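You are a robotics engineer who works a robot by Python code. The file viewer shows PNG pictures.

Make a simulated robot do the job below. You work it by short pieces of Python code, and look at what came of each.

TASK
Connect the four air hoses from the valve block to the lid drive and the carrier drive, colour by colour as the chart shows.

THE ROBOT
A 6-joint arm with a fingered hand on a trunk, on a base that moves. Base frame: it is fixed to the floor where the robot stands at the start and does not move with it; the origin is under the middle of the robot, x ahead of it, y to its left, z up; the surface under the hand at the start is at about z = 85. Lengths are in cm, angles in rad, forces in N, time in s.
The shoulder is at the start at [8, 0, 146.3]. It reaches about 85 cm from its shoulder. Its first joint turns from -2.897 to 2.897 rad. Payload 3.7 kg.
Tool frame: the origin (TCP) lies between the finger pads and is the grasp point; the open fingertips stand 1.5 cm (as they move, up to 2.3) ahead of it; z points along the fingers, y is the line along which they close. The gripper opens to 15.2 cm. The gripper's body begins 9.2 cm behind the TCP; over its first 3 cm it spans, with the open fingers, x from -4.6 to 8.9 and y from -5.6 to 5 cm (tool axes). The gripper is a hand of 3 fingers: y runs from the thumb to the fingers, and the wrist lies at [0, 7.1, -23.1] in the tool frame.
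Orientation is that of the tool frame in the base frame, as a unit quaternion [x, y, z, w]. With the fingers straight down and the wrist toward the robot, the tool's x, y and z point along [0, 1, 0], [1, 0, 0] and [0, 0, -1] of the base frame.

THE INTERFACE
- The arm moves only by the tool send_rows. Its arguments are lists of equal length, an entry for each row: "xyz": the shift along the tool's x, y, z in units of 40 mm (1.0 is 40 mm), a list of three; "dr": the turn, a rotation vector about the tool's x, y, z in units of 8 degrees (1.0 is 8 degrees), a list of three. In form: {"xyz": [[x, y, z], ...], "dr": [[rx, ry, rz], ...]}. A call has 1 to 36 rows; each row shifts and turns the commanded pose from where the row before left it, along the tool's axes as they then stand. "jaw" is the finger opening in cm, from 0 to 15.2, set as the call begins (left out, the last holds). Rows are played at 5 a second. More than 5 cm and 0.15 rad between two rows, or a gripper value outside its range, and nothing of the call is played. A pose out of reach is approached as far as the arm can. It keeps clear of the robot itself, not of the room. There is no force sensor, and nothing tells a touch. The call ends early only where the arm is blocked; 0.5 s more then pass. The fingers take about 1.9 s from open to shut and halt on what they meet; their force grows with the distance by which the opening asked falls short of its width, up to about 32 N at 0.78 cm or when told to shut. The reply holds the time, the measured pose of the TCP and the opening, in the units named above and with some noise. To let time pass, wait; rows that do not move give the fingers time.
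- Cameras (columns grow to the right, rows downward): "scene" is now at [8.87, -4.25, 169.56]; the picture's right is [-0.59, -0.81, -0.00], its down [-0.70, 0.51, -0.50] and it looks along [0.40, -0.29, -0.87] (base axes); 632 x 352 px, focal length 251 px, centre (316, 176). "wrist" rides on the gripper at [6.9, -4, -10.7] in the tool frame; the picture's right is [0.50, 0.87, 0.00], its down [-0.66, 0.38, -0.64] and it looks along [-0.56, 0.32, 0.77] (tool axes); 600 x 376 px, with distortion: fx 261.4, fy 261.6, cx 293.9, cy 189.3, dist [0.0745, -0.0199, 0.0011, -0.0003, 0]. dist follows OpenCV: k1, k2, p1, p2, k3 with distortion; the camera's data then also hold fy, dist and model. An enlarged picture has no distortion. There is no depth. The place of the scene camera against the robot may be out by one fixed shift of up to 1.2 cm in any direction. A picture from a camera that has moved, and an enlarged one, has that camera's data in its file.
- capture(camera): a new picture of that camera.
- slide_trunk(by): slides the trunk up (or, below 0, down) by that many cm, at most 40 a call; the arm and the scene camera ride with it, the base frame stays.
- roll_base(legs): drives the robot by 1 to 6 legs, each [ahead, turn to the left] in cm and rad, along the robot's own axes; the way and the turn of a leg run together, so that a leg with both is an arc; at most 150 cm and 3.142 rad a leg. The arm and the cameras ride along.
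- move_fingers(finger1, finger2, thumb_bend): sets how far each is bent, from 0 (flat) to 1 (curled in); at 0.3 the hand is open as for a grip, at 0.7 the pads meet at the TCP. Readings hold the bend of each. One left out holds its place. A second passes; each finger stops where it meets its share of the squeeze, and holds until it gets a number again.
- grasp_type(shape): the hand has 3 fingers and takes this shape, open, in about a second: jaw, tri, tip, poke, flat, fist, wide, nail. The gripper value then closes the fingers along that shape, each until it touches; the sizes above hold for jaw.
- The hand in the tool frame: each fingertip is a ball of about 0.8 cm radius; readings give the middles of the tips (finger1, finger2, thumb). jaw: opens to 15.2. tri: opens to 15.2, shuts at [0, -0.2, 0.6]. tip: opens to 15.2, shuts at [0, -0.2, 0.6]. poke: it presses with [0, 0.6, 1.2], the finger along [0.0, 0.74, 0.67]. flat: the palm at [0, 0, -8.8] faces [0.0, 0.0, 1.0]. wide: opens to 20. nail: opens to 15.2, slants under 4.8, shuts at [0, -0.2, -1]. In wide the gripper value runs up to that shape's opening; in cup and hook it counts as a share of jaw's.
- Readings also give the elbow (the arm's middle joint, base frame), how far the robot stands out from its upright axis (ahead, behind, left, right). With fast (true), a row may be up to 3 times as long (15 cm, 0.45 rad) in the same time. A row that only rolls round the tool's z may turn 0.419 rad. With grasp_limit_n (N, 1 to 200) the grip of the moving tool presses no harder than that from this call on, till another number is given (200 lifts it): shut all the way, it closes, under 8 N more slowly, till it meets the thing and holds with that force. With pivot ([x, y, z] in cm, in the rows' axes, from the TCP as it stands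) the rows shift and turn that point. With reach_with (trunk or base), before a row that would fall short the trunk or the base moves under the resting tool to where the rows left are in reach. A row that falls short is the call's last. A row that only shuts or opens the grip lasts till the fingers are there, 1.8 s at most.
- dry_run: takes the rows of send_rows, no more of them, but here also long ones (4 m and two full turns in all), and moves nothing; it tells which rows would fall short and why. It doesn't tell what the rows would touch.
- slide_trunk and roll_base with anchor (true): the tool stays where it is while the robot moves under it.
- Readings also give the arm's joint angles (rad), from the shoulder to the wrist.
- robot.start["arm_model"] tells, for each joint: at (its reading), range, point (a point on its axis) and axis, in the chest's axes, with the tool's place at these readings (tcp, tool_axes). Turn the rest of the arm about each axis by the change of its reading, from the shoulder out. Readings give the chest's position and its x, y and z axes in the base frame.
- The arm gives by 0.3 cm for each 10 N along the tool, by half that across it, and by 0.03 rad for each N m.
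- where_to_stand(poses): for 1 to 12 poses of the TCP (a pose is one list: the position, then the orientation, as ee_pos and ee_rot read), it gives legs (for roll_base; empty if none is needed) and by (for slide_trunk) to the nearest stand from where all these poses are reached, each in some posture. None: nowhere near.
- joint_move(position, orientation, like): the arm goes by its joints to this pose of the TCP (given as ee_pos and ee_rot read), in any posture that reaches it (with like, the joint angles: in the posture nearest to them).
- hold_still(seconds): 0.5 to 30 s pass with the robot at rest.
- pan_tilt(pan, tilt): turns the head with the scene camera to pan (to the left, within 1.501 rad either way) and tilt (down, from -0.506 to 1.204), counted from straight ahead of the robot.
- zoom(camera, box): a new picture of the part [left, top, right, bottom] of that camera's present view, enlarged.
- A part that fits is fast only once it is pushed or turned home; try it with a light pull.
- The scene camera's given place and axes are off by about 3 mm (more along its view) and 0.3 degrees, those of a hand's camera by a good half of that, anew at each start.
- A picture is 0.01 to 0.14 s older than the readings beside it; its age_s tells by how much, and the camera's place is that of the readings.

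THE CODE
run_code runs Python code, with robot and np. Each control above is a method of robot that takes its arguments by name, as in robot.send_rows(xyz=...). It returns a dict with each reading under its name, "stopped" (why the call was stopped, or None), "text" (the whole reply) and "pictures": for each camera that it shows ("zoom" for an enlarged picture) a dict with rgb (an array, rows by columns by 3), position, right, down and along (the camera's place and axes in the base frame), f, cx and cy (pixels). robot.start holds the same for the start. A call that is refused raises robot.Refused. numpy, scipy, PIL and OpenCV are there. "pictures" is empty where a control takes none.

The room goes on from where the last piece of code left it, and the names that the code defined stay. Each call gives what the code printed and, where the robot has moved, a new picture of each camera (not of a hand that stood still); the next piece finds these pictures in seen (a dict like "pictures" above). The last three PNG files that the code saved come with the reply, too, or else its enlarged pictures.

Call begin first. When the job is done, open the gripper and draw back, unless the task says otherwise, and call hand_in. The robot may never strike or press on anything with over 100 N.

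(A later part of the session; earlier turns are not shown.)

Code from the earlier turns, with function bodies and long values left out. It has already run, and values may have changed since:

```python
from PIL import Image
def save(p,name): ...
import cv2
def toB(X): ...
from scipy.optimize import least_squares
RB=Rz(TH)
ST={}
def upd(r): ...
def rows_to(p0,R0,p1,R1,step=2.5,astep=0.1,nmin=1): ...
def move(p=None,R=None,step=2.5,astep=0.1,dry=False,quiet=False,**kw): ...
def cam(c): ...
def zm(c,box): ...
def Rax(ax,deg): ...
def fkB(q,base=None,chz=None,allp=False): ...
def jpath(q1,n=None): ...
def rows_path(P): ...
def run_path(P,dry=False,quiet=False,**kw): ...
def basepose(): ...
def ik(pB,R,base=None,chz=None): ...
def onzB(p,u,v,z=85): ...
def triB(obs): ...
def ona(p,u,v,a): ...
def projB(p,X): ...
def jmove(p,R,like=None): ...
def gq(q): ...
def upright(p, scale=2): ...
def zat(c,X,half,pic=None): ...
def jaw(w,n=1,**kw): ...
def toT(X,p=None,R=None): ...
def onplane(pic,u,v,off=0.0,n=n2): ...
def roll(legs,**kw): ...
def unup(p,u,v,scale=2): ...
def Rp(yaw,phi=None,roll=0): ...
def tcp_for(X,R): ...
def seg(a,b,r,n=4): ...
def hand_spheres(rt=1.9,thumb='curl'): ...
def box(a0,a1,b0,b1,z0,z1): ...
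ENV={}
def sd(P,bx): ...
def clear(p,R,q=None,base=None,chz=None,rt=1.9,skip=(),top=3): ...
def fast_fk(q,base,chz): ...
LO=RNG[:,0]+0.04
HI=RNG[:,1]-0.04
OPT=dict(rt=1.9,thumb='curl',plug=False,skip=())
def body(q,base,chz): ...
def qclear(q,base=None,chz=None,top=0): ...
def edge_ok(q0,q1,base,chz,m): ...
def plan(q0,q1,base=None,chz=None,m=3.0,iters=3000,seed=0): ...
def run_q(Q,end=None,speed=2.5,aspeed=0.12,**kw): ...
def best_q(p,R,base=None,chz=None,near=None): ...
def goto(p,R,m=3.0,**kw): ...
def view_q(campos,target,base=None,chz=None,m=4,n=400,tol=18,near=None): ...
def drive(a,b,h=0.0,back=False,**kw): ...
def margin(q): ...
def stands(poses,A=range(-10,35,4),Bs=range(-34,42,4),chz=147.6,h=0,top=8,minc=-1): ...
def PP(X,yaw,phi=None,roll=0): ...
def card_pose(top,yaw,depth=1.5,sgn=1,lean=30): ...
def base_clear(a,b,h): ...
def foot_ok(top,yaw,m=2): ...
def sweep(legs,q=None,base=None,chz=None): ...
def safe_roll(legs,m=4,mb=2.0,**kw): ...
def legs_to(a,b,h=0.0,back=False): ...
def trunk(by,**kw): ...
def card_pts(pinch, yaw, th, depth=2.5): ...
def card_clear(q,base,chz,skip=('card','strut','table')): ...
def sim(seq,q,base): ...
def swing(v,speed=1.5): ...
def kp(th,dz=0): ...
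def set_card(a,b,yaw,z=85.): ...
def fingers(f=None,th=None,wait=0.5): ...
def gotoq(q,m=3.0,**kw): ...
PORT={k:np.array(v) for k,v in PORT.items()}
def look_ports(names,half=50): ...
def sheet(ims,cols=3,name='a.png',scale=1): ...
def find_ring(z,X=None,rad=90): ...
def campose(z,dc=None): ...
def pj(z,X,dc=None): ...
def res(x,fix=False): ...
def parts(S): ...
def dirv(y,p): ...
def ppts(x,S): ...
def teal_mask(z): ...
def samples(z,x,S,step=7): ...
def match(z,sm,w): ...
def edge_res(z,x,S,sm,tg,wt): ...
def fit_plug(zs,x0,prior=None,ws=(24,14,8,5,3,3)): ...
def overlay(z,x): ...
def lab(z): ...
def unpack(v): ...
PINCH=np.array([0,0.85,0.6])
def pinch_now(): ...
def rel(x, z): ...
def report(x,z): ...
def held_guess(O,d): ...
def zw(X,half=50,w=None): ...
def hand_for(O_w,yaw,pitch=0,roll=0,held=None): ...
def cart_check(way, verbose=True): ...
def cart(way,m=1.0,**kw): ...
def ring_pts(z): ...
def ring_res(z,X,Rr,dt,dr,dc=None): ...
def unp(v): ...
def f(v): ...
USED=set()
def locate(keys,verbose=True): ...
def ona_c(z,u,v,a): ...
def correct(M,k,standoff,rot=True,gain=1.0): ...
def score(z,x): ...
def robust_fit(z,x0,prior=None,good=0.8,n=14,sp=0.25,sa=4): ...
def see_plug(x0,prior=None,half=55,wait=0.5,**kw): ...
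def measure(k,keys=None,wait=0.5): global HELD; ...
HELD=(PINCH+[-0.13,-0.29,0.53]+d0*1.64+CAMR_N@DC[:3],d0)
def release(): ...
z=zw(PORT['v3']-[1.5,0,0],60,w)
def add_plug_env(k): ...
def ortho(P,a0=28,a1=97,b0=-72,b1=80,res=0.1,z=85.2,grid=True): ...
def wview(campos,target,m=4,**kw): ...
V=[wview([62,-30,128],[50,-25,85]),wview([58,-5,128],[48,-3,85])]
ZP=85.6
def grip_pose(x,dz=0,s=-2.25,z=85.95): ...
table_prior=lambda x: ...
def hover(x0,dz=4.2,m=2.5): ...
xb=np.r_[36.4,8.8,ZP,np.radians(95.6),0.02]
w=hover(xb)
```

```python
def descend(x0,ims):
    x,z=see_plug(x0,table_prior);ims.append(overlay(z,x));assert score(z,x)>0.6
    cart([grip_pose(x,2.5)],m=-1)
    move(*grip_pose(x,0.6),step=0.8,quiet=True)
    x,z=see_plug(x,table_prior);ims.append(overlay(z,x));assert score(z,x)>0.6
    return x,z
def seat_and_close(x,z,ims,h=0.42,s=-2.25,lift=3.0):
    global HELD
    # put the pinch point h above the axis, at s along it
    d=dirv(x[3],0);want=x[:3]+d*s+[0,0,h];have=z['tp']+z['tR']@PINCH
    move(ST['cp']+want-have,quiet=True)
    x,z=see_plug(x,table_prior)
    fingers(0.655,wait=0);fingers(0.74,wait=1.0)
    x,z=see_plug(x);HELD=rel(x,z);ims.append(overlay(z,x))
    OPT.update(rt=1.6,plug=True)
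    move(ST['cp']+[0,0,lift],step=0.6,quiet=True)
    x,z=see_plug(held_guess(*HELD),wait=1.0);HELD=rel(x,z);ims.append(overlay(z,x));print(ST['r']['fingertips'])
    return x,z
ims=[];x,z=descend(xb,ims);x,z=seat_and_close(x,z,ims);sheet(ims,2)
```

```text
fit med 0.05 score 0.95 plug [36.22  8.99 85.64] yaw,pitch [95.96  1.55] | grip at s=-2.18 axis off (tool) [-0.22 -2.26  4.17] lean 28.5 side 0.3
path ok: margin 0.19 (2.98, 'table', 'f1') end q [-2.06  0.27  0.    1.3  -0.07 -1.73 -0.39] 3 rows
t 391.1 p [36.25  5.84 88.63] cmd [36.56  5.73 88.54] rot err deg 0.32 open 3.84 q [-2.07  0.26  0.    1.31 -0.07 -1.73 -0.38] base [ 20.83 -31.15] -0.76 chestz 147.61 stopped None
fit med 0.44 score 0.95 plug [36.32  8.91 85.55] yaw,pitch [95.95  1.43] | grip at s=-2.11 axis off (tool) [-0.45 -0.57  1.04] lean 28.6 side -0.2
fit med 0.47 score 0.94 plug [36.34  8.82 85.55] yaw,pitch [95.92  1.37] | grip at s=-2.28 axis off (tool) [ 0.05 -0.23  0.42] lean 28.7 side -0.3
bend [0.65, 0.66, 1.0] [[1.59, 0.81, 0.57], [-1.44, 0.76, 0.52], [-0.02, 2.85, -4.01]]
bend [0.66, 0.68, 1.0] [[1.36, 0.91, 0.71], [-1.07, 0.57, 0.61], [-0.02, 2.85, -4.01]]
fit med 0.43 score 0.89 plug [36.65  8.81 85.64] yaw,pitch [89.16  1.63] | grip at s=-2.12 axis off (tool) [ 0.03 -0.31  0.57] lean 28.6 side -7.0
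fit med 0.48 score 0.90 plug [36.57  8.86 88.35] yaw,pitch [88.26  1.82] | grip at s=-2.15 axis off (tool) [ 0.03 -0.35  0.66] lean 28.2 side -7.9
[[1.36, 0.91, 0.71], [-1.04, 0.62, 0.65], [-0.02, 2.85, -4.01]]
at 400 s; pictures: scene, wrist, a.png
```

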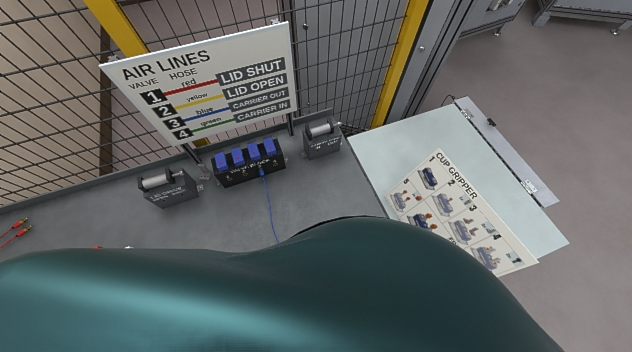

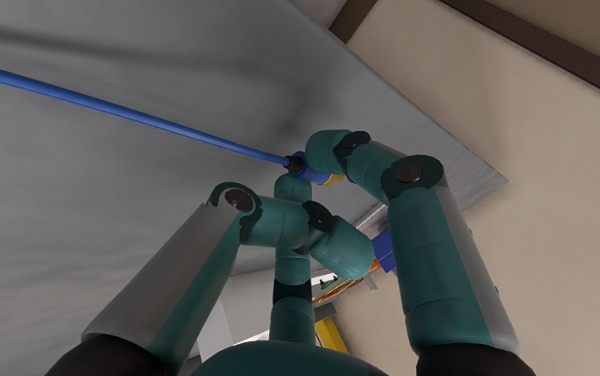

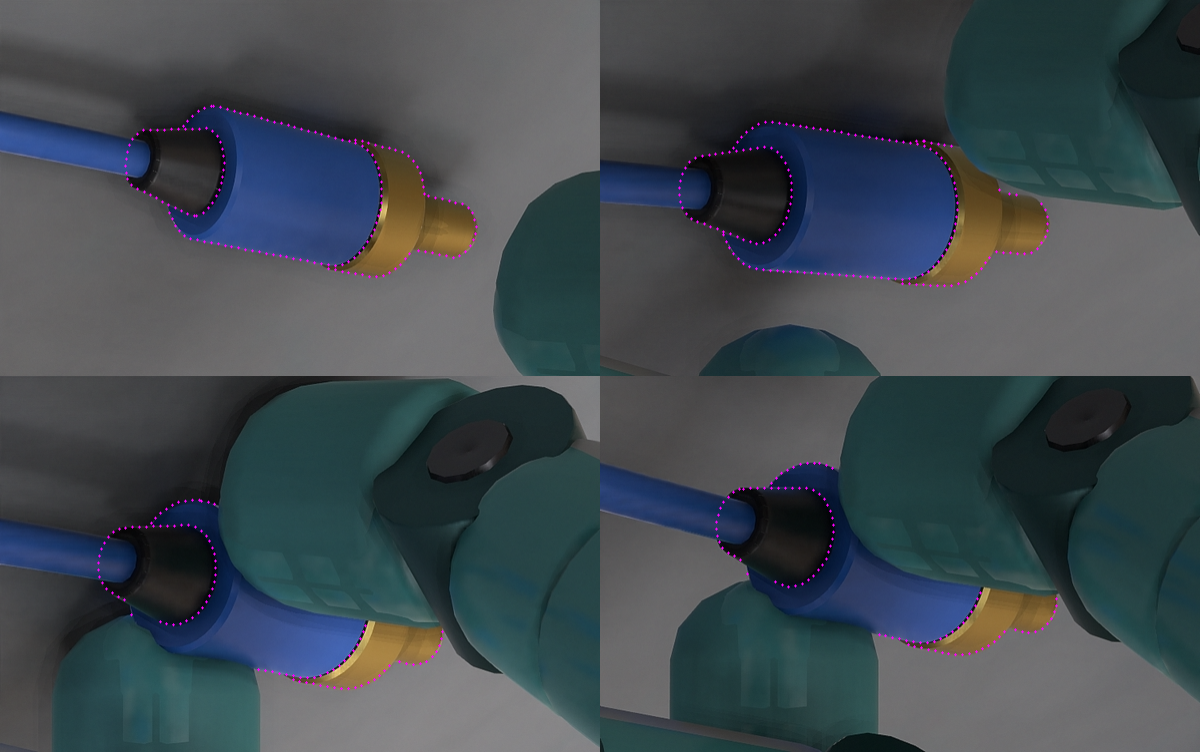

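```python
way=[hand_for([45,6,93],75),hand_for([56,-3,96],45,8),hand_for([62,-22,97],15,12),hand_for([63,-45,96],-5,10),hand_for([64,-59,92],-5,0),hand_for([71.6,-60.3,90.3],0)]
cart(way)
M=measure('cout')
```

```text
path ok: margin -0.01 (3.9, 'table', 'plug') end q [-0.18  0.46  0.    1.09 -0.13 -1.71 -0.73] 57 rows
t 412.1 p [ 68.29 -60.51  91.19] cmd [ 68.42 -60.47  91.17] rot err deg 0.06 open 3.84 q [-0.18  0.46  0.    1.1  -0.13 -1.72 -0.73] base [ 20.83 -31.15] -0.76 chestz 147.72 stopped None
rings ['cin'] dt [-0.02  0.01  0.07] res 0.007 
  fit 0.49/0.95 tip-port [-4.22 -0.07 -0.09] gap 5.62 yaw,pitch [-0.85  0.39] | s -2.15 off [ 0.04 -0.36  0.69] lean 27.6 side -8.6 lag [-0.12 -0.02 -0.08]
at 413 s; pictures: scene, wrist, 623_zoom.png, 625_zoom.png, 626_zoom.png
```

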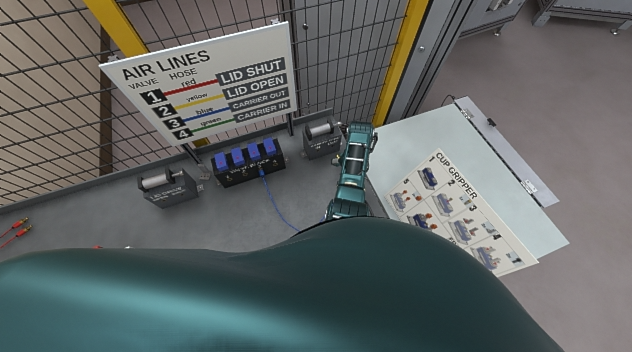

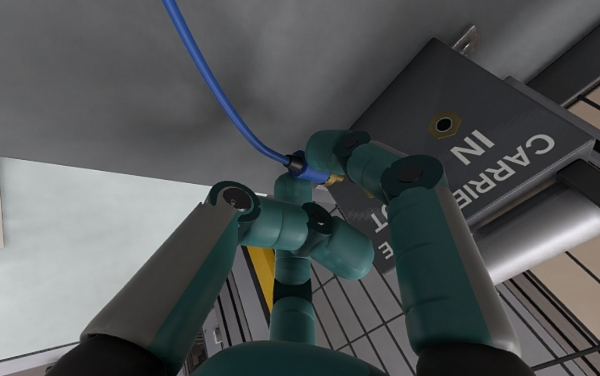

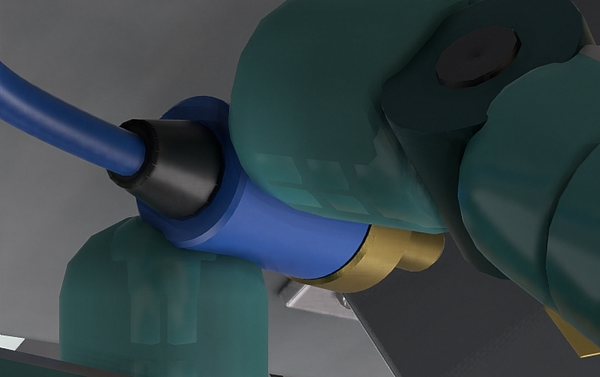

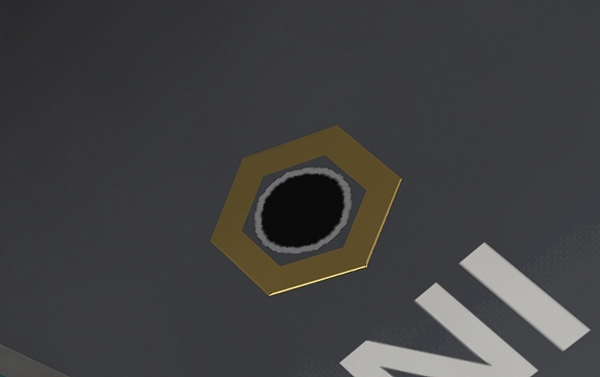

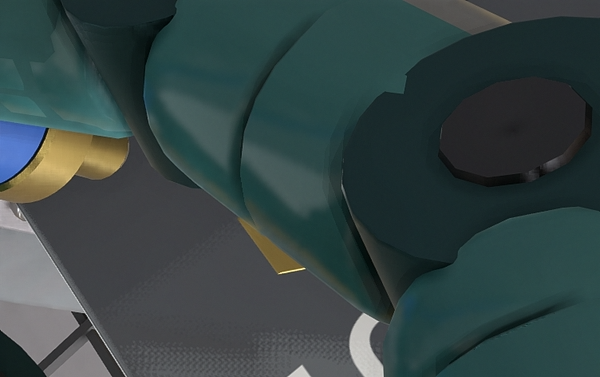

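```python
def align(k,M,keys=None,tol=0.07):
    correct(M,k,1.3);M=measure(k,keys)
    correct(M,k,0.4);M=measure(k,keys)
    for i in range(4):
        e=M['tip']-PORT[k]
        if np.linalg.norm(e[1:])<tol and M['fr']>0.6: break
        correct(M,k,0.3,rot=False,gain=0.8);M=measure(k,keys)
    return M
M=align('cout',M);sheet([overlay(M['z'],M['x'])],1,scale=1.4)
```

```text
rings ['cin'] dt [-0.12  0.02 -0.04] res 0.006 
  fit 0.45/0.91 tip-port [-1.28  0.04  0.02] gap 2.69 yaw,pitch [0.15 0.01] | s -2.15 off [ 0.04 -0.36  0.7 ] lean 27.4 side -8.5 lag [-0.1   0.   -0.05]
rings ['cin'] dt [-0.09 -0.02  0.02] res 0.006 
  fit 0.49/0.93 tip-port [-0.37  0.02 -0.04] gap 1.78 yaw,pitch [0.24 0.04] | s -2.13 off [ 0.05 -0.35  0.69] lean 27.5 side -8.5 lag [-0.06 -0.   -0.11]
at 416 s; pictures: scene, wrist, a.png
```

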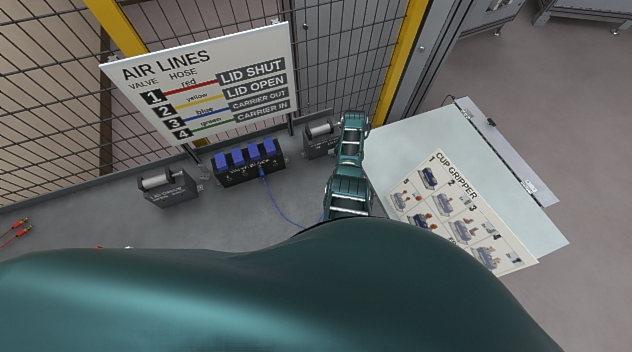

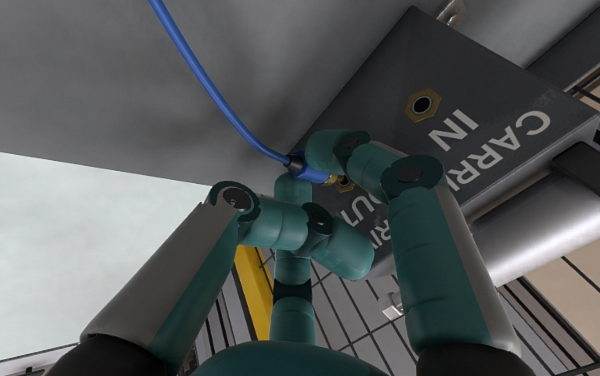

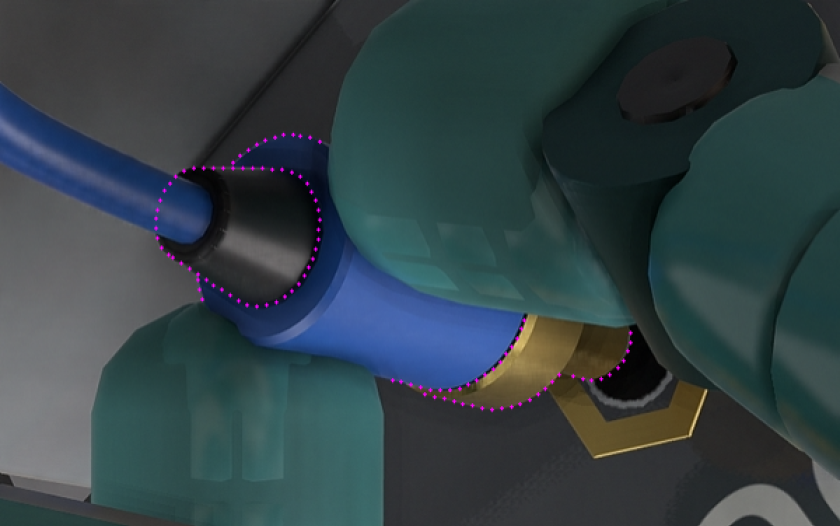

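```python
def push(k,M,ims,keys=None,maxlag=1.35):
    gap=lambda M:PORT[k][0]-M['O'][0]
    lagf=lambda M:M['z']['tp']+M['dt']-ST['cp']
    e=M['tip']-PORT[k]
    move(ST['cp']+[0.3-e[0],-e[1]*0.5,-e[2]*0.5],step=0.3,quiet=True);M=measure(k,keys);ims.append(overlay(M['z'],M['x']))
    if gap(M)>1.27: print('NOT ENTERED');return M,False
    for st in (0.6,0.5,0.3,0.25,0.25,0.2,0.2,0.2,0.2):
        if np.abs(np.degrees(M['x'][3:])).max()>7: print('TILTED');return M,False
        if -lagf(M)[0]>maxlag: print('TOO STIFF');return M,False
        move(ST['cp']+[st,0,-0.04*st/0.3],step=0.3,quiet=True);M=measure(k,keys)
        if gap(M)<0.17: break
    ims.append(overlay(M['z'],M['x']))
    if gap(M)>=0.17: print('NOT HOME');return M,False
    move(ST['cp']+[0.15,0,0],quiet=True);M=measure(k,keys)
    lag=lagf(M);move(ST['cp']+[lag[0]-0.05,lag[1]*0.5,lag[2]*0.6],step=0.3,quiet=True);M=measure(k,keys)
    move(ST['cp']+[-0.35,0,0],step=0.2,quiet=True);M=measure(k,keys);ims.append(overlay(M['z'],M['x']))
    ok=gap(M)<0.17;print('pull test',ok)
    move(ST['cp']+[0.3,0,0],quiet=True)
    return M,ok
ims=[];M,ok=push('cout',M,ims);sheet(ims,3)
```

```text
rings ['cin'] dt [-0.02  0.01  0.01] res 0.007 
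  fit 0.46/0.92 tip-port [ 0.28 -0.09 -0.02] gap 1.12 yaw,pitch [-0.12 -0.08] | s -2.17 off [ 0.03 -0.37  0.71] lean 27.5 side -8.8 lag [-0.12 -0.07 -0.07]
rings ['cin'] dt [-0.06 -0.   -0.06] res 0.007 
  fit 0.51/0.87 tip-port [ 0.57 -0.05 -0.01] gap 0.83 yaw,pitch [0.38 1.16] | s -2.10 off [ 0.05 -0.34  0.7 ] lean 26.3 side -8.3 lag [-0.37 -0.07 -0.07]
rings ['cin'] dt [-0.04 -0.05 -0.02] res 0.007 
  fit 0.47/0.87 tip-port [ 0.97 -0.05 -0.02] gap 0.43 yaw,pitch [0.81 2.35] | s -2.07 off [ 0.05 -0.33  0.72] lean 24.9 side -7.9 lag [-0.46 -0.1  -0.08]
rings ['cin'] dt [-0.09 -0.07 -0.09] res 0.007 
  fit 0.48/0.88 tip-port [ 1.   -0.06 -0.02] gap 0.40 yaw,pitch [0.49 2.7 ] | s -2.03 off [ 0.05 -0.31  0.71] lean 24.4 side -8.1 lag [-0.69 -0.1  -0.07]
rings ['cin'] dt [-0.14  0.1  -0.11] res 0.007 
  fit 0.48/0.88 tip-port [ 1.05 -0.07 -0.03] gap 0.35 yaw,pitch [0.05 2.86] | s -2.02 off [ 0.06 -0.31  0.71] lean 24.1 side -8.5 lag [-0.88 -0.09 -0.05]
rings ['cin'] dt [-0.08 -0.1  -0.07] res 0.007 
  fit 0.53/0.81 tip-port [ 1.07 -0.07 -0.01] gap 0.33 yaw,pitch [-0.29  3.14] | s -1.96 off [ 0.07 -0.29  0.69] lean 23.8 side -8.9 lag [-1.06 -0.09 -0.05]
rings ['cin'] dt [-0.05 -0.04  0.04] res 0.007 
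  fit 0.49/0.86 tip-port [ 1.13 -0.05 -0.01] gap 0.27 yaw,pitch [-0.54  3.78] | s -1.89 off [ 0.12 -0.26  0.67] lean 23.0 side -9.1 lag [-1.12 -0.1  -0.08]
rings ['cin'] dt [-0.04 -0.02  0.06] res 0.007 
  fit 0.42/0.88 tip-port [ 1.16 -0.07 -0.04] gap 0.24 yaw,pitch [-0.66  4.19] | s -1.79 off [ 0.17 -0.24  0.65] lean 22.5 side -9.3 lag [-1.2  -0.17 -0.12]
rings ['cin'] dt [-0.11 -0.04 -0.01] res 0.007 
  fit 0.49/0.85 tip-port [ 1.17 -0.07 -0.01] gap 0.23 yaw,pitch [-0.9   4.35] | s -1.71 off [ 0.19 -0.22  0.63] lean 22.3 side -9.6 lag [-1.31 -0.17 -0.1 ]
rings ['cin'] dt [-0.06 -0.03 -0.1 ] res 0.007 
  fit 0.52/0.83 tip-port [ 1.24 -0.06  0.04] gap 0.16 yaw,pitch [-1.31  3.67] | s -1.60 off [ 0.24 -0.2   0.59] lean 23.0 side -9.9 lag [-1.33 -0.19 -0.03]
rings ['cin'] dt [-0.12 -0.01 -0.04] res 0.007 
  fit 0.49/0.86 tip-port [ 1.51 -0.06 -0.02] gap -0.12 yaw,pitch [-0.86  3.76] | s -1.60 off [ 0.23 -0.21  0.59] lean 23.0 side -9.5 lag [-1.2  -0.22 -0.08]
rings ['cin'] dt [-0.01  0.01 -0.05] res 0.007 
  fit 0.50/0.88 tip-port [ 1.46 -0.07  0.03] gap -0.06 yaw,pitch [-0.64  3.48] | s -1.83 off [ 0.18 -0.28  0.7 ] lean 24.1 side -9.2 lag [-0.24 -0.06  0.13]
rings ['cin'] dt [-0.04 -0.03 -0.04] res 0.007 
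  fit 0.48/0.84 tip-port [ 1.5  -0.06  0.01] gap -0.10 yaw,pitch [-0.37  4.01] | s -1.88 off [ 0.17 -0.28  0.71] lean 23.9 side -9.1 lag [ 0.09 -0.07  0.08]
pull test True
at 432 s; pictures: scene, wrist, a.png
```

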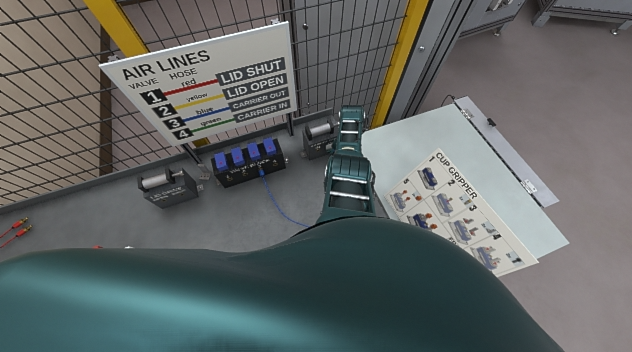

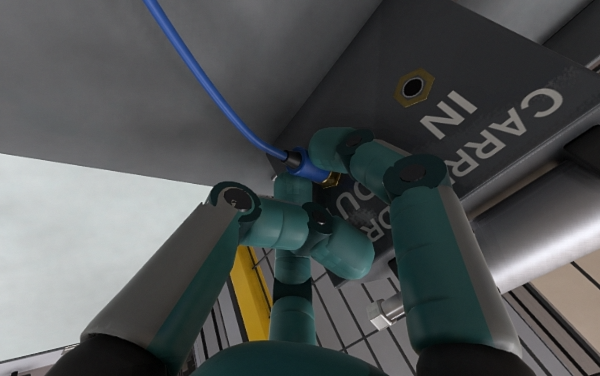

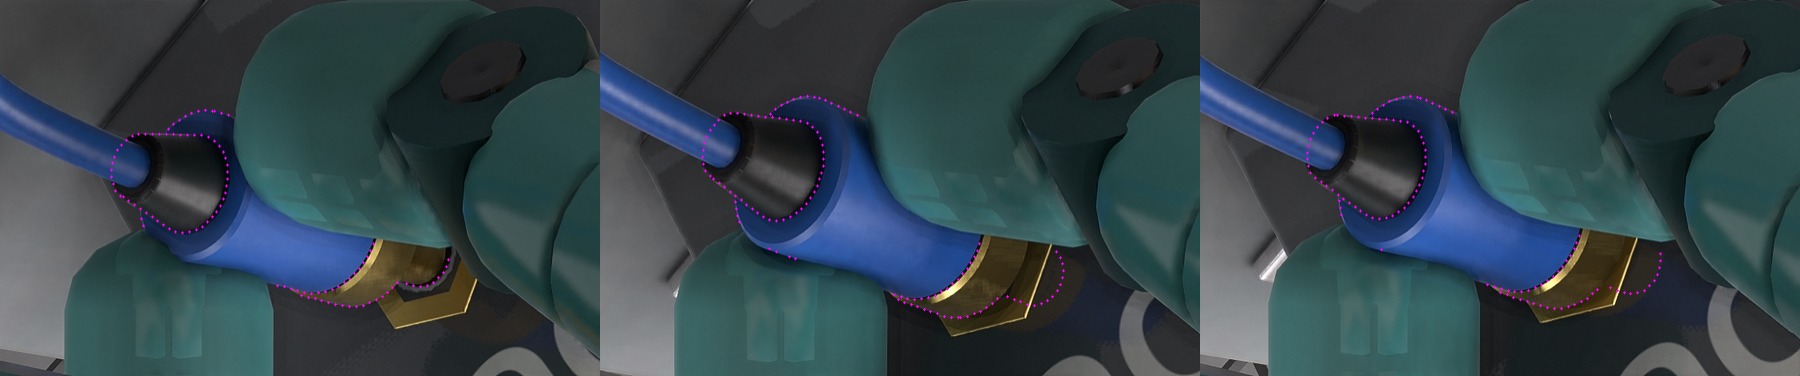

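```python
release();USED.add('cout');add_plug_env('cout')
w=cam('wrist');z=zw(PORT['cout']-[1.5,0,0],60,w)
x,med,fr=robust_fit(z,np.r_[PORT['cout'],0,0]);dt,_=locate(['cin']);print(x[:3]+dt-PORT['cout'],np.degrees(x[3:]),fr)
Image.fromarray(overlay(z,x)).save('b.png')
V=[wview([66,-50,130],[52,-42,85])]
Image.fromarray(ortho(V,b1=20)).save('a.png')
```

```text
bend [0.64, 0.64, 0.99] [[1.8, 0.99, 0.61], [-1.66, 1.03, 0.66], [-0.01, 2.88, -3.93]]
bend [0.61, 0.61, 1.0] [[2.21, 1.31, 0.57], [-2.24, 1.35, 0.5], [-0.01, 2.88, -3.93]]
path ok: margin 0.28 (0.14, 'car', 'f2') end q [-0.22  0.57  0.    1.01 -0.1  -1.69 -0.7 ] 4 rows
t 436.6 p [ 73.17 -60.71  94.24] cmd [ 73.36 -60.61  94.29] rot err deg 0.37 open 3.84 q [-0.22  0.56  0.    1.02 -0.1  -1.7  -0.7 ] base [ 20.83 -31.15] -0.76 chestz 147.68 stopped None
rings ['cin'] dt [-0.03 -0.06  0.06] res 0.006 [ 0.06 -0.01 -0.07] [-0.05  1.98] 0.8924253819669387
at 442 s; pictures: scene, wrist, b.png, a.png
```

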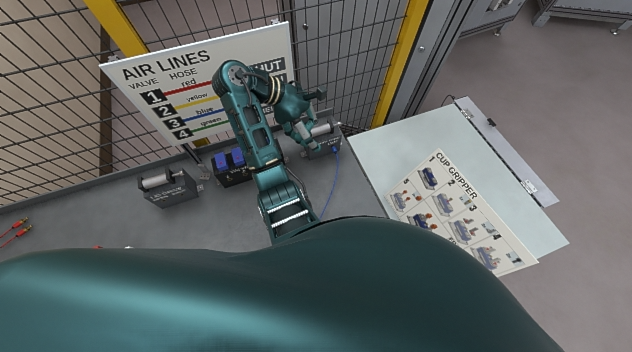

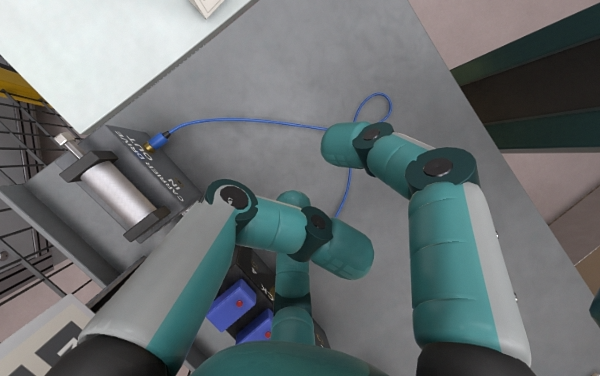

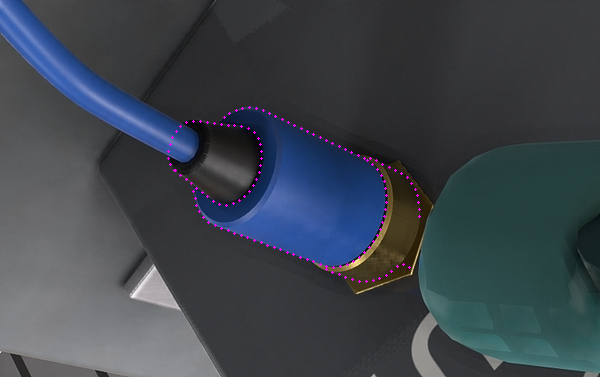

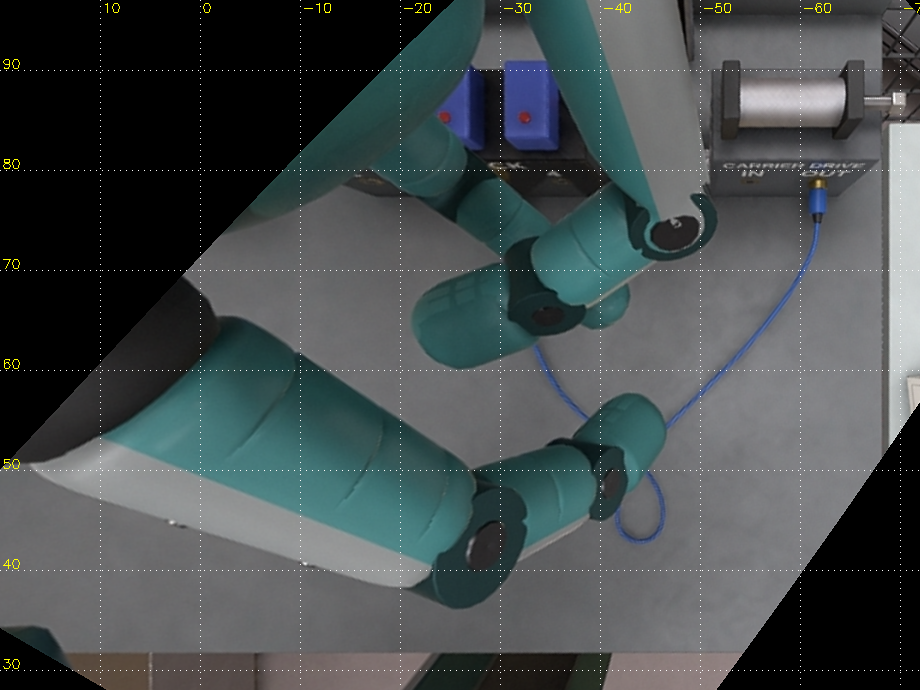

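```python
ENV['pads']=box(59.5,65.5,52,64,85,88.6);ENV['brk']=box(66.5,71,57,64,85,91.5);ENV['plate']=box(62,66.5,30.5,46,85,89)
QT3=np.array([0,0.6,0,2.0,0,-1.92,-2.0]);gotoq(QT3,m=5);print(fast_fk(QT3,*basepose())[0])
print('green',stands([PP([49.5,53.3,85.9],175),PP([49.5,53.3,91],175)],A=range(-4,26,2),Bs=range(10,42,2),chz=140))
print('yellow',stands([PP([49.5,68,85.9],175),PP([49.5,68,91],175)],A=range(-4,26,2),Bs=range(10,42,2),chz=140))
for L in ([[-20,0],[0,0.763+1.45]],):
    print(sweep(L))
```

```text
t 445.2 p [ 68.06 -64.71 122.35] cmd [ 68.4  -64.71 122.39] rot err deg 0.13 open 3.84 q [ 0.01  0.59  0.    2.01  0.   -1.93 -2.  ] base [ 20.83 -31.15] -0.76 chestz 147.68 stopped None
[ 68.42 -64.71 122.39]
green [(0.39, 8, 24), (0.38, 6, 28), (0.38, 4, 30), (0.37, 10, 22), (0.36, 8, 26), (0.35, 20, 12), (0.35, 14, 18), (0.35, 12, 20)]
yellow [(0.38, 10, 36), (0.37, 12, 34), (0.37, 8, 40), (0.36, 18, 28), (0.36, 16, 30), (0.36, 14, 32), (0.36, 8, 38), (0.35, 10, 38)]
((20.78, 'keyh', 'f1'), 5.7, array([  6.39, -17.35,   1.45]))
at 445 s; pictures: scene, wrist
```

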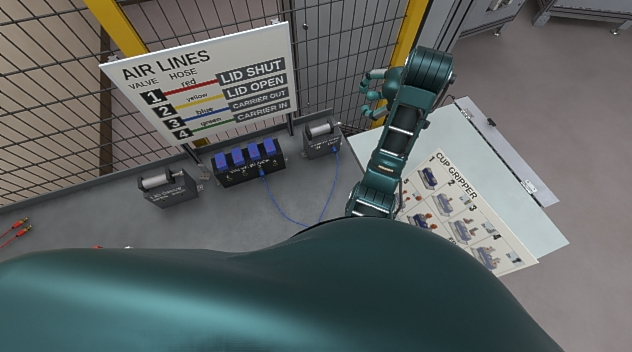

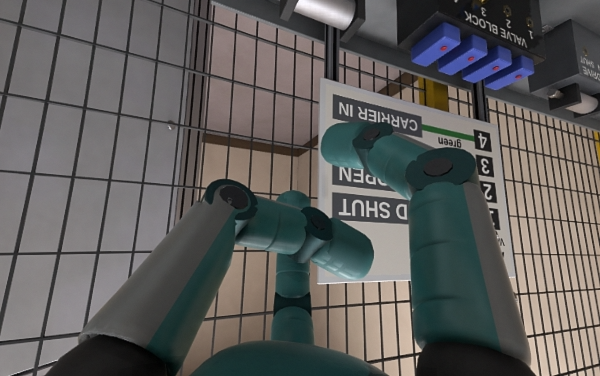

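```python
safe_roll([[-17,0]])
L=legs_to(8,24,0.0,back=True);print(L);safe_roll(L)
r=robot.pan_tilt(pan=0.6,tilt=1.05)
gotoq([0.55,0.6,0,2.0,0,-1.92,-2.0],m=5)
S17=cam('scene');Z17=zat('scene',[64,55,85],100,S17);Image.fromarray(Z17['rgb']).resize((1264,704),Image.LANCZOS).save('a.png')
```

```text
sweep ((21.43, 'chart', 'f2'), 5.8, array([  8.56, -19.42,  -0.76]))
t 446.9 p [ 56.3  -53.24 122.15] cmd [ 56.3  -53.24 122.15] rot err deg 0.0 open 3.82 q [ 0.    0.59  0.    2.01  0.   -1.93 -2.  ] base [  8.56 -19.72] -0.762 chestz 147.63 stopped None
chest ((np.float64(9.055273919699802), np.float64(-19.99297412190604), np.float64(-0.7617767572640446)), np.float64(147.63)) stands out [60.1, 26.8, 30.4, 30.4]
[[0, np.float64(-0.7850368401994618)], [np.float64(-44.00562890286075), 0], [0, np.float64(1.5468135974635064)]]
sweep ((20.08, 'keyh', 'f1'), 10.5, array([ 8., 24.,  0.]))
t 455.6 p [ 65.36  31.98 122.36] cmd [ 65.36  31.98 122.36] rot err deg 0.0 open 3.85 q [ 0.    0.59  0.    2.01  0.   -1.93 -2.  ] base [ 8.06 24.05] -0.019 chestz 147.66 stopped None
chest ((np.float64(8.10117636382824), np.float64(24.31042865772117), np.float64(-0.014720399362425418)), np.float64(147.66)) stands out [59.7, 26.8, 30.4, 30.4]
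t 459.7 p [ 62.65   4.94 122.27] cmd [ 62.55   4.91 122.37] rot err deg 0.28 open 3.85 q [ 0.55  0.6   0.    1.99  0.   -1.92 -2.  ] base [ 8.06 24.05] -0.019 chestz 147.66 stopped None
at 460 s; pictures: scene, wrist, a.png
```

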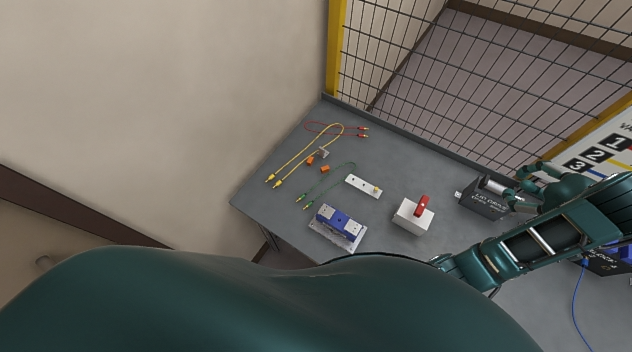

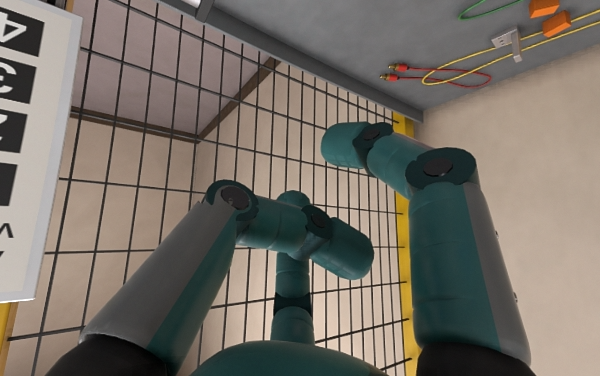

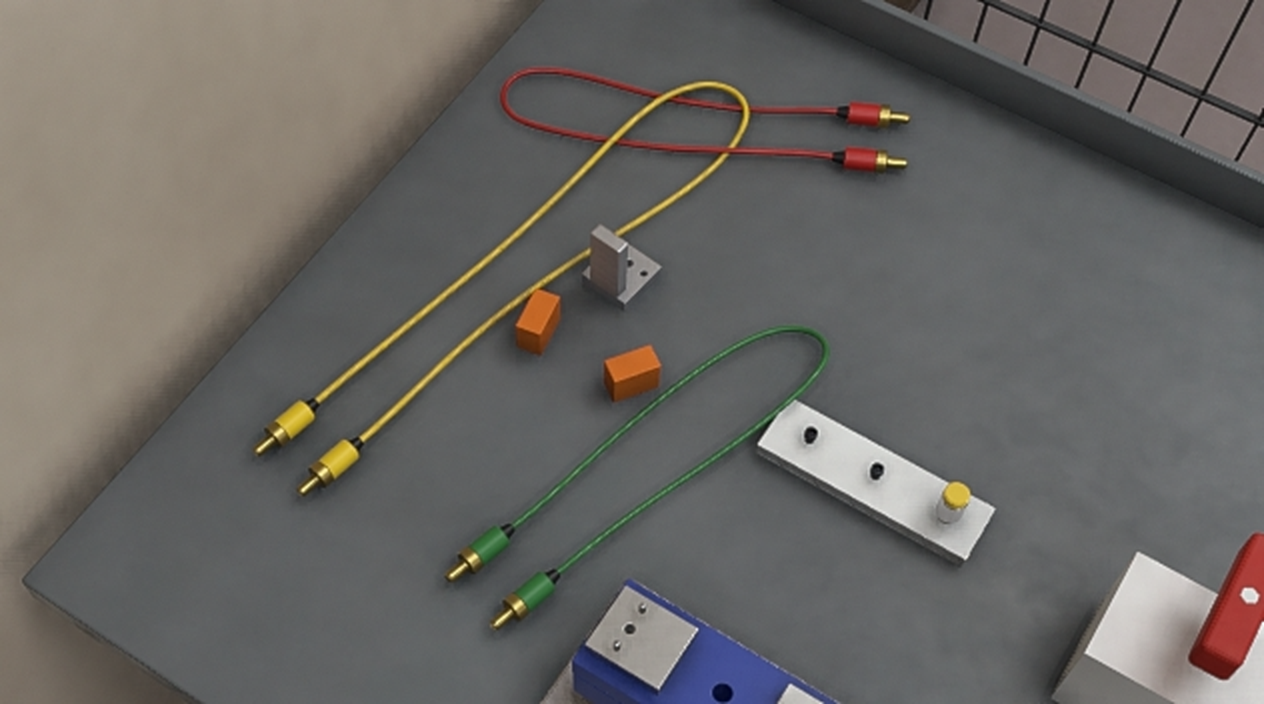

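```python
X=onzB(Z17,680/2,120/2,85.2);print(X)
z=zat('scene',X,35,S17);Image.fromarray(z['rgb']).resize((1264,704),Image.LANCZOS).save('a.png')
REF=ortho([Z17],a0=38,a1=95,b0=24,b1=78,res=0.055,z=85.3);Image.fromarray(REF).save('b.png')
```

```text
[81.9 62.4 85.2]
at 460 s; pictures: a.png, b.png
```

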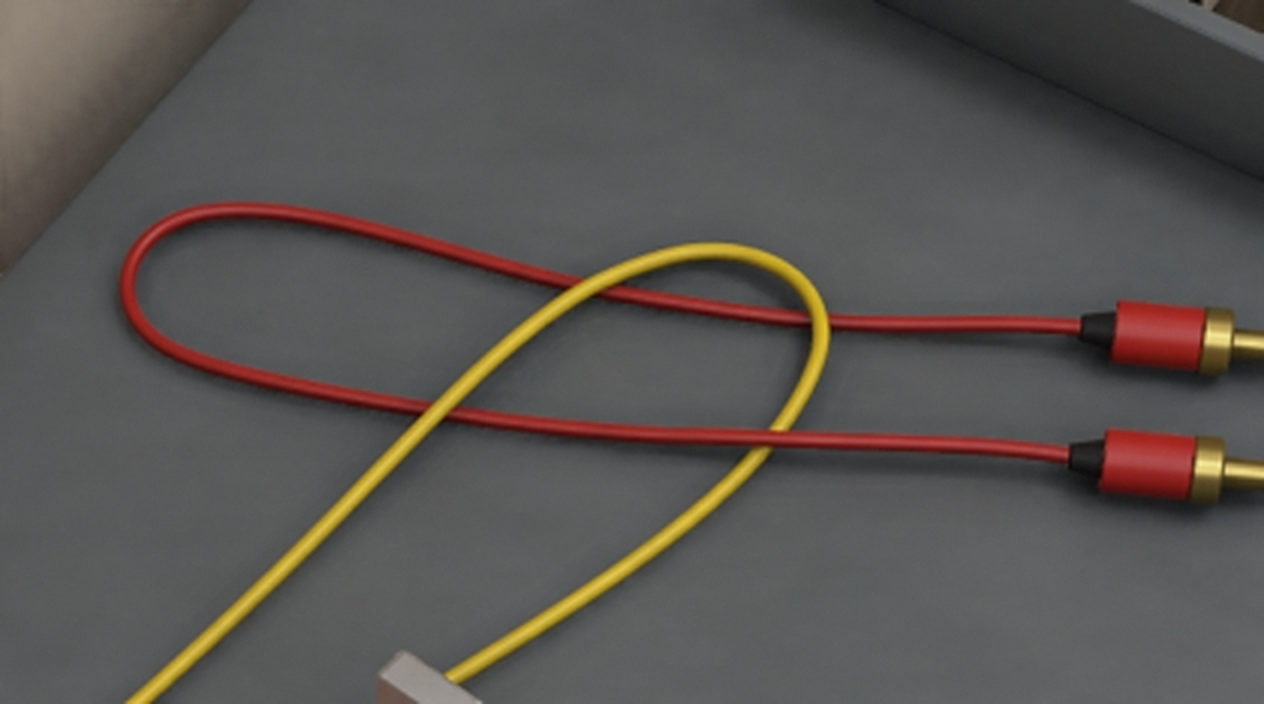

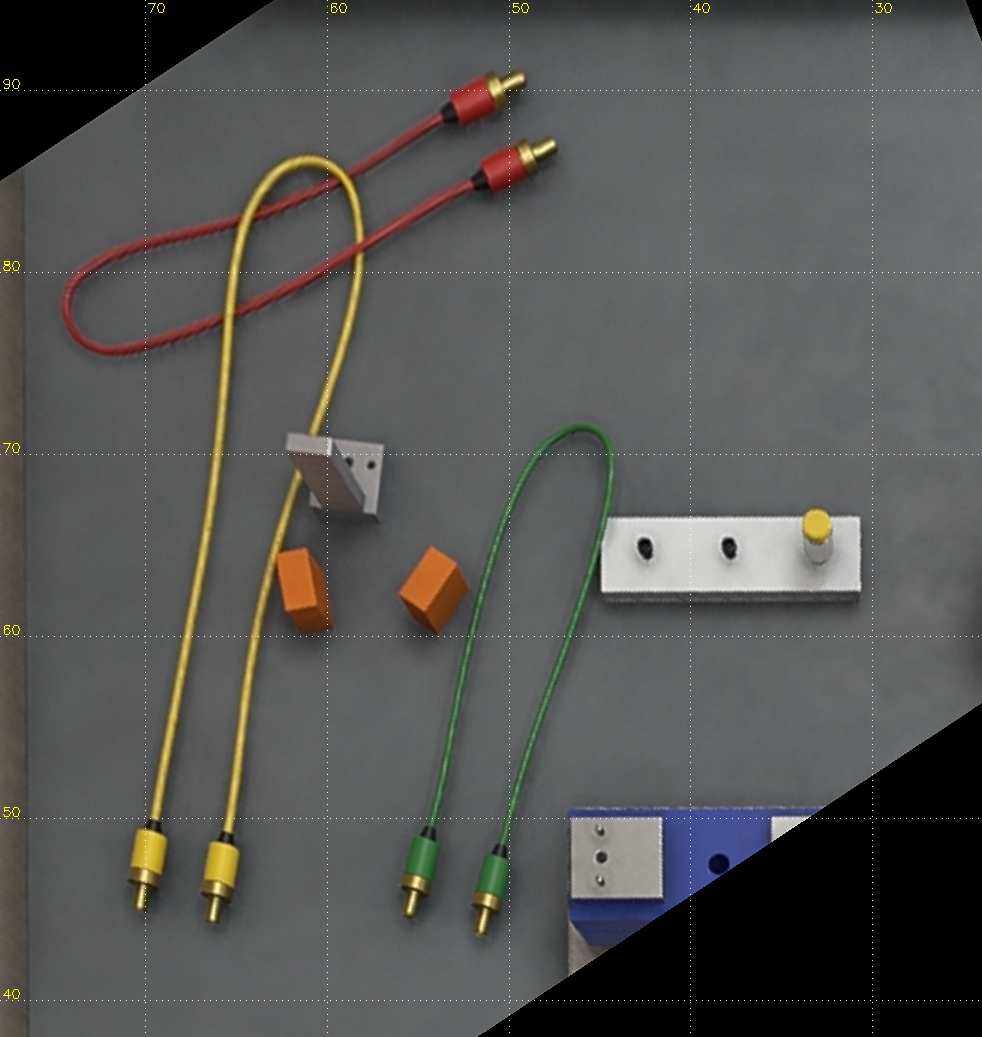

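```python
ENV['fix']=box(39.3,51,29,47,85,86.2);ENV['fix2']=box(41,49,30,45,85,93)
ENV['pads']=box(60,64.5,52.5,62.5,85,88.4);ENV['brk']=box(66.5,71,57,61.3,85,91.5);ENV['plate']=box(62,66.5,30.5,45.3,85,87.5);ENV['pin']=box(63,66,32,35,85,90)
DN=np.array([0,np.cos(np.radians(28)),np.sin(np.radians(28))])
def opt_path(W,q0,base=None,chz=None,step=2.0,m=3.0,wy=0.0):
    # W: rows of (a,b,z,pitch[,yaw]) for the pinch point
    if base is None: base,chz=basepose()
    W=np.array(W,float);L=np.r_[0,np.cumsum(np.linalg.norm(np.diff(W[:,:3],axis=0),axis=1))]
    S=np.linspace(0,L[-1],int(L[-1]/step)+2)[1:];Q=[q0.copy()];info=[]
    for s in S:
        w=np.array([np.interp(s,L,W[:,i]) for i in range(W.shape[1])]);qp=Q[-1]
        def f(v):
            q=np.insert(v,2,0);p,R=fast_fk(q,base,chz)[:2];d=R@DN
            pit=np.arctan2(d[2],-(np.cross([0,0,1],R[:,0])@d)) if False else np.arctan2(R[2,2],R[2,1]*1.0)
            pit=np.arctan2(R[2,1],-R[2,2])-np.radians(28)
            lim=np.r_[np.maximum(LO+0.05-q,0),np.maximum(q-HI+0.05,0)];lim[[2,9]]=0
            r=[(p+R@PINCH-w[:3])*1.0,[(pit-np.radians(w[3]))*2.0,R[2,0]*3.0],(q-qp)*np.array([2,2,0,2,3,3,3]),lim*60]
            if W.shape[1]>4:
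                yaw=np.arctan2(R[1,0],R[0,0])-np.pi/2;r.append([((yaw-np.radians(w[4])+np.pi)%(2*np.pi)-np.pi)*2.5])
            r.append([max(0,min(m,w[2]-86.5)-qclear(q,base,chz))*1.5])
            return np.concatenate(r)
        q=np.insert(least_squares(f,np.delete(qp,2),max_nfev=25).x,2,0);Q.append(q)
        p,R=fast_fk(q,base,chz)[:2]
        info.append((*(p+R@PINCH),np.linalg.norm(p+R@PINCH-w[:3]),np.degrees(np.arctan2(R[2,1],-R[2,2]))-28,np.degrees(np.arctan2(R[1,0],R[0,0]))-90,np.degrees(np.arcsin(R[2,0])),qclear(q,base,chz),*np.delete(q,2)))
    return Q,np.array(info)
xg=np.r_[46,55.3,ZP,np.radians(172),0.02]
OPT.update(rt=1.6,plug=True)
for chz in (147.6,140,136): print(chz,best_q(*grip_pose(xg,0),chz=chz),best_q(*grip_pose(xg,4.2),chz=chz))
b_,z_=basepose()
q0=best_q(*grip_pose(xg,12),chz=147.6);print(q0)
```

```text
147.6 None [-0.67  0.68  0.    0.66 -0.13 -1.22 -2.3 ]
140 [-0.67  0.62  0.    0.9  -0.13 -1.4  -2.33] [-0.67  0.61  0.    1.09 -0.12 -1.57 -2.35]
136 [-0.67  0.61  0.    1.08 -0.12 -1.57 -2.35] [-0.67  0.62  0.    1.22 -0.13 -1.72 -2.37]
[-0.67  0.61  0.    1.1  -0.12 -1.58 -2.35]
at 460 s; pictures: none, as the robot has not moved
```

```python
bb=(12.5,24.2,0.0)
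q0=best_q(*grip_pose(xg,3),bb,147.6);print(q0,qclear(best_q(*grip_pose(xg,0),bb,147.6),bb,147.6,top=4))
W=[(48.2,55,89,0),(52,53.5,94,0),(59,51.5,101,5),(66,49,108,15),(68,48.5,114,25),(62,50,124,40),(55,51.5,134,55),(49,52,143,70),(49,52,150,80),(58,50,168,85)]
Q,info=opt_path(W,q0,bb,147.6)
print(info[::3].round(1))
```

```text
[-0.72  0.52  0.    0.91 -0.14 -1.32 -2.26] [(0.2, 'table', 'plug'), (3.04, 'pads', 'th'), (3.86, 'fix', 'f1'), (3.89, 'fix2', 'f1')]
[[  49.4   54.6   90.5    0.     2.1 -188.4    0.7    4.4   -0.7    0.5    0.9   -0.1   -1.4   -2.3]
 [  53.    53.2   95.     0.     1.8 -190.4    0.7    6.2   -0.6    0.6    1.    -0.1   -1.5   -2.3]
 [  57.1   52.    99.1    0.     1.5 -194.2   -0.4   10.2   -0.5    0.7    1.    -0.1   -1.6   -2.4]
 [  61.2   50.7  103.2    0.     2.8 -199.4   -1.3   12.8   -0.5    0.8    1.    -0.1   -1.6   -2.3]
 [  65.3   49.2  107.3    0.     5.5 -207.1   -2.5   16.3   -0.4    0.9    0.9   -0.1   -1.6   -2.3]
 [  67.5   48.6  112.7    0.    12.5 -215.5   -2.8   13.9   -0.3    1.     0.7    0.    -1.7   -2.2]
 [  65.7   49.1  117.9    0.    24.4 -217.7   -0.1   12.    -0.3    1.2    0.5    0.2   -1.8   -2.2]
 [  62.8   49.9  122.9    0.2   33.5 -206.9   -5.7   11.6   -0.3    1.2    0.5    0.3   -1.9   -2.3]
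 [  60.    51.   127.5    0.9   36.7 -185.7  -30.    11.7   -0.3    1.2    0.5    0.7   -1.9   -2.7]
 [  56.3   51.6  132.5    0.6   70.6 -212.9  -57.2   13.9   -0.2    1.     0.8    1.3   -1.9   -2.5]
 [  52.7   51.8  137.5    0.2   90.9 -235.9  -28.5   21.1   -0.2    0.7    1.4    1.6   -1.9   -1.6]
 [  49.3   52.   142.5    0.1   91.9 -238.5  -12.8   21.5   -0.2    0.6    1.7    1.7   -1.9   -1.1]
 [  49.    52.   148.4    0.    90.5 -239.6   -7.    22.    -0.2    0.7    1.9    1.7   -1.9   -0.7]
 [  50.9   51.6  153.9    0.    89.2 -241.9   -3.7   23.9   -0.2    0.8    1.8    1.8   -1.9   -0.5]
 [  53.6   51.   159.2    0.    87.5 -245.6   -2.1   25.6   -0.1    1.     1.8    1.8   -1.9   -0.4]
 [  56.2   50.4  164.5    0.    86.7 -249.8   -1.    24.9   -0.1    1.1    1.7    1.7   -1.9   -0.4]]
at 460 s; pictures: none, as the robot has not moved
```

```python
W=[(48.2,55,89,0,172),(52,53.5,94,0,160),(59,51.5,101,5,135),(66,49,108,18,100),(68,48.5,114,30,80),(62,50,124,50,55),(55,51.5,134,70,40),(49,52,143,90,35),(49,52,150,95,35),(58,50,168,90,30)]
Q,info=opt_path(W,q0,bb,147.6)
print(info[::3].round(1))
```

```text
[[  49.4   54.6   90.5    0.     2.6 -190.     0.5    4.4   -0.7    0.5    0.9   -0.1   -1.4   -2.3]
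 [  53.    53.2   95.     0.     4.  -199.9    0.3    6.    -0.6    0.6    1.    -0.1   -1.5   -2.2]
 [  57.2   52.    99.1    0.     5.4 -213.7   -0.4   10.    -0.5    0.6    1.1   -0.1   -1.7   -2.1]
 [  61.3   50.7  103.2    0.     8.5 -229.8   -0.4   12.7   -0.4    0.7    1.1   -0.1   -1.8   -1.9]
 [  65.3   49.2  107.3    0.    14.2 -248.4    0.1   16.5   -0.3    0.7    1.2    0.    -1.9   -1.6]
 [  67.6   48.6  112.6    0.1   28.8 -262.2   -4.    18.4   -0.2    0.7    1.4    0.3   -1.9   -1.4]
 [  65.7   49.1  117.8    0.1   43.7   83.5   -4.8   19.1   -0.1    0.5    1.7    0.6   -1.9   -1.1]
 [  62.7   49.8  122.9    0.    52.    70.7   -3.2   18.5   -0.1    0.3    2.1    0.6   -1.9   -0.8]
 [  59.3   50.6  127.8    0.    60.    60.5   -2.    18.5   -0.2    0.2    2.4    0.6   -1.9   -0.5]
 [  56.1   51.4  132.6    0.2   70.9   60.3    0.5   19.    -0.2    0.1    2.5    0.7   -1.7   -0.4]
 [  52.8   51.7  137.5    0.2   87.7   65.4   -0.9   20.4   -0.2    0.     2.5    0.9   -1.4   -0.5]
 [  49.4   52.   142.5    0.1  104.8   63.1   -5.8   21.5   -0.4   -0.     2.5    0.9   -1.    -0.6]
 [  49.1   52.   148.4    0.1  117.1   55.7   -9.3   20.6   -0.5    0.     2.5    0.7   -0.8   -0.6]
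 [  51.    51.5  153.8    0.1  122.6   49.8   -9.6   18.8   -0.5    0.2    2.5    0.6   -0.8   -0.4]
 [  53.6   51.   159.1    0.1  123.8   45.    -8.2   19.1   -0.5    0.4    2.5    0.4   -0.9   -0.3]
 [  56.3   50.4  164.4    0.1  121.8   40.    -5.8   21.7   -0.5    0.6    2.5    0.2   -1.2   -0.1]]
at 460 s; pictures: none, as the robot has not moved
```

```python
W=[(48.2,55,89,0,172),(52,53.5,94,0,160),(59,51.5,101,8,140),(66,49,108,22,120),(68,48.5,114,35,110),(62,50,124,58,105),(55,51.5,134,78,105),(49,52,143,88,110),(49,52,150,88,110),(56,50,168,88,105)]
Q,info=opt_path(W,q0,bb,147.6)
print(info[::3].round(1))
```

```text
[[  49.4   54.6   90.5    0.     2.6 -190.     0.5    4.4   -0.7    0.5    0.9   -0.1   -1.4   -2.3]
 [  53.    53.2   95.     0.     4.  -199.5    0.4    6.    -0.6    0.6    1.    -0.1   -1.5   -2.2]
 [  57.1   52.1   99.1    0.     5.7 -211.1   -0.5   10.    -0.5    0.6    1.1   -0.1   -1.6   -2.1]
 [  61.1   50.7  103.1    0.     9.3 -223.1   -0.9   12.6   -0.4    0.7    1.1   -0.    -1.7   -2. ]
 [  65.2   49.3  107.2    0.    15.1 -235.1   -1.2   16.3   -0.3    0.8    1.     0.1   -1.8   -1.9]
 [  67.5   48.6  112.4    0.    24.9 -243.7   -0.1   15.4   -0.2    0.9    0.9    0.2   -1.9   -1.8]
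 [  65.9   49.1  117.5    0.1   43.8 -242.8   -2.    14.6   -0.1    0.9    0.9    0.6   -1.9   -1.8]
 [  62.9   49.8  122.6    0.1   65.2 -244.5   -7.7   16.8   -0.1    0.8    1.     1.    -1.9   -1.7]
 [  59.6   50.6  127.4    0.1   76.7 -248.7   -8.5   18.3   -0.1    0.6    1.3    1.2   -1.9   -1.5]
 [  56.2   51.3  132.3    0.1   82.3 -250.    -6.6   18.7   -0.1    0.5    1.6    1.4   -1.9   -1.2]
 [  52.9   51.7  137.1    0.    85.7 -249.    -5.2   19.8   -0.1    0.5    1.8    1.5   -1.9   -1. ]
 [  49.6   52.   142.     0.    89.  -246.9   -4.6   20.6   -0.2    0.5    1.9    1.6   -1.9   -0.8]
 [  49.    52.   147.8    0.    91.6 -247.4   -4.2   21.2   -0.2    0.6    2.     1.7   -1.8   -0.6]
 [  50.3   51.6  153.4    0.    92.2 -249.4   -3.3   22.2   -0.1    0.7    2.     1.7   -1.8   -0.5]
 [  52.5   51.   158.9    0.    91.9 -251.8   -2.3   24.8   -0.1    0.9    2.     1.7   -1.8   -0.4]
 [  54.6   50.4  164.3    0.    91.5 -254.1   -1.4   26.3   -0.1    1.     1.9    1.7   -1.8   -0.3]]
at 460 s; pictures: none, as the robot has not moved
```

```python
WG=W
safe_roll([[4.4,0]]);trunk(147.6-basepose()[1])
w=hover(xg,4.5)
z=zw(xg[:3]+[1,0,0],70,w);save(z,'a.png')
```

```text
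sweep ((22.18, 'keyh', 'upper'), 20.4, array([12.5 , 24.26, -0.02]))
t 461.2 p [ 67.2    4.96 122.01] cmd [ 67.2    4.96 122.01] rot err deg 0.0 open 3.85 q [ 0.55  0.6   0.    1.99  0.   -1.92 -2.  ] base [12.41 24.07] -0.013 chestz 147.75 stopped None
chest ((np.float64(12.77238774562024), np.float64(24.14224950735805), np.float64(-0.015003233386279957)), np.float64(147.75)) stands out [58.8, 26.8, 30.4, 30.4]
t 462.0 p [ 66.91   4.84 122.17] cmd [ 66.91   4.84 122.17] rot err deg 0.0 open 3.85 q [ 0.55  0.6   0.    1.99  0.   -1.91 -2.  ] base [12.38 24.07] -0.013 chestz 147.64 stopped None
t 468.1 p [49.42 55.04 90.31] cmd [49.25 54.84 90.54] rot err deg 0.24 open 3.85 q [-0.73  0.52  0.    0.96 -0.14 -1.37 -2.26] base [12.38 24.07] -0.013 chestz 147.69 stopped None
at 469 s; pictures: scene, wrist, a.png
```

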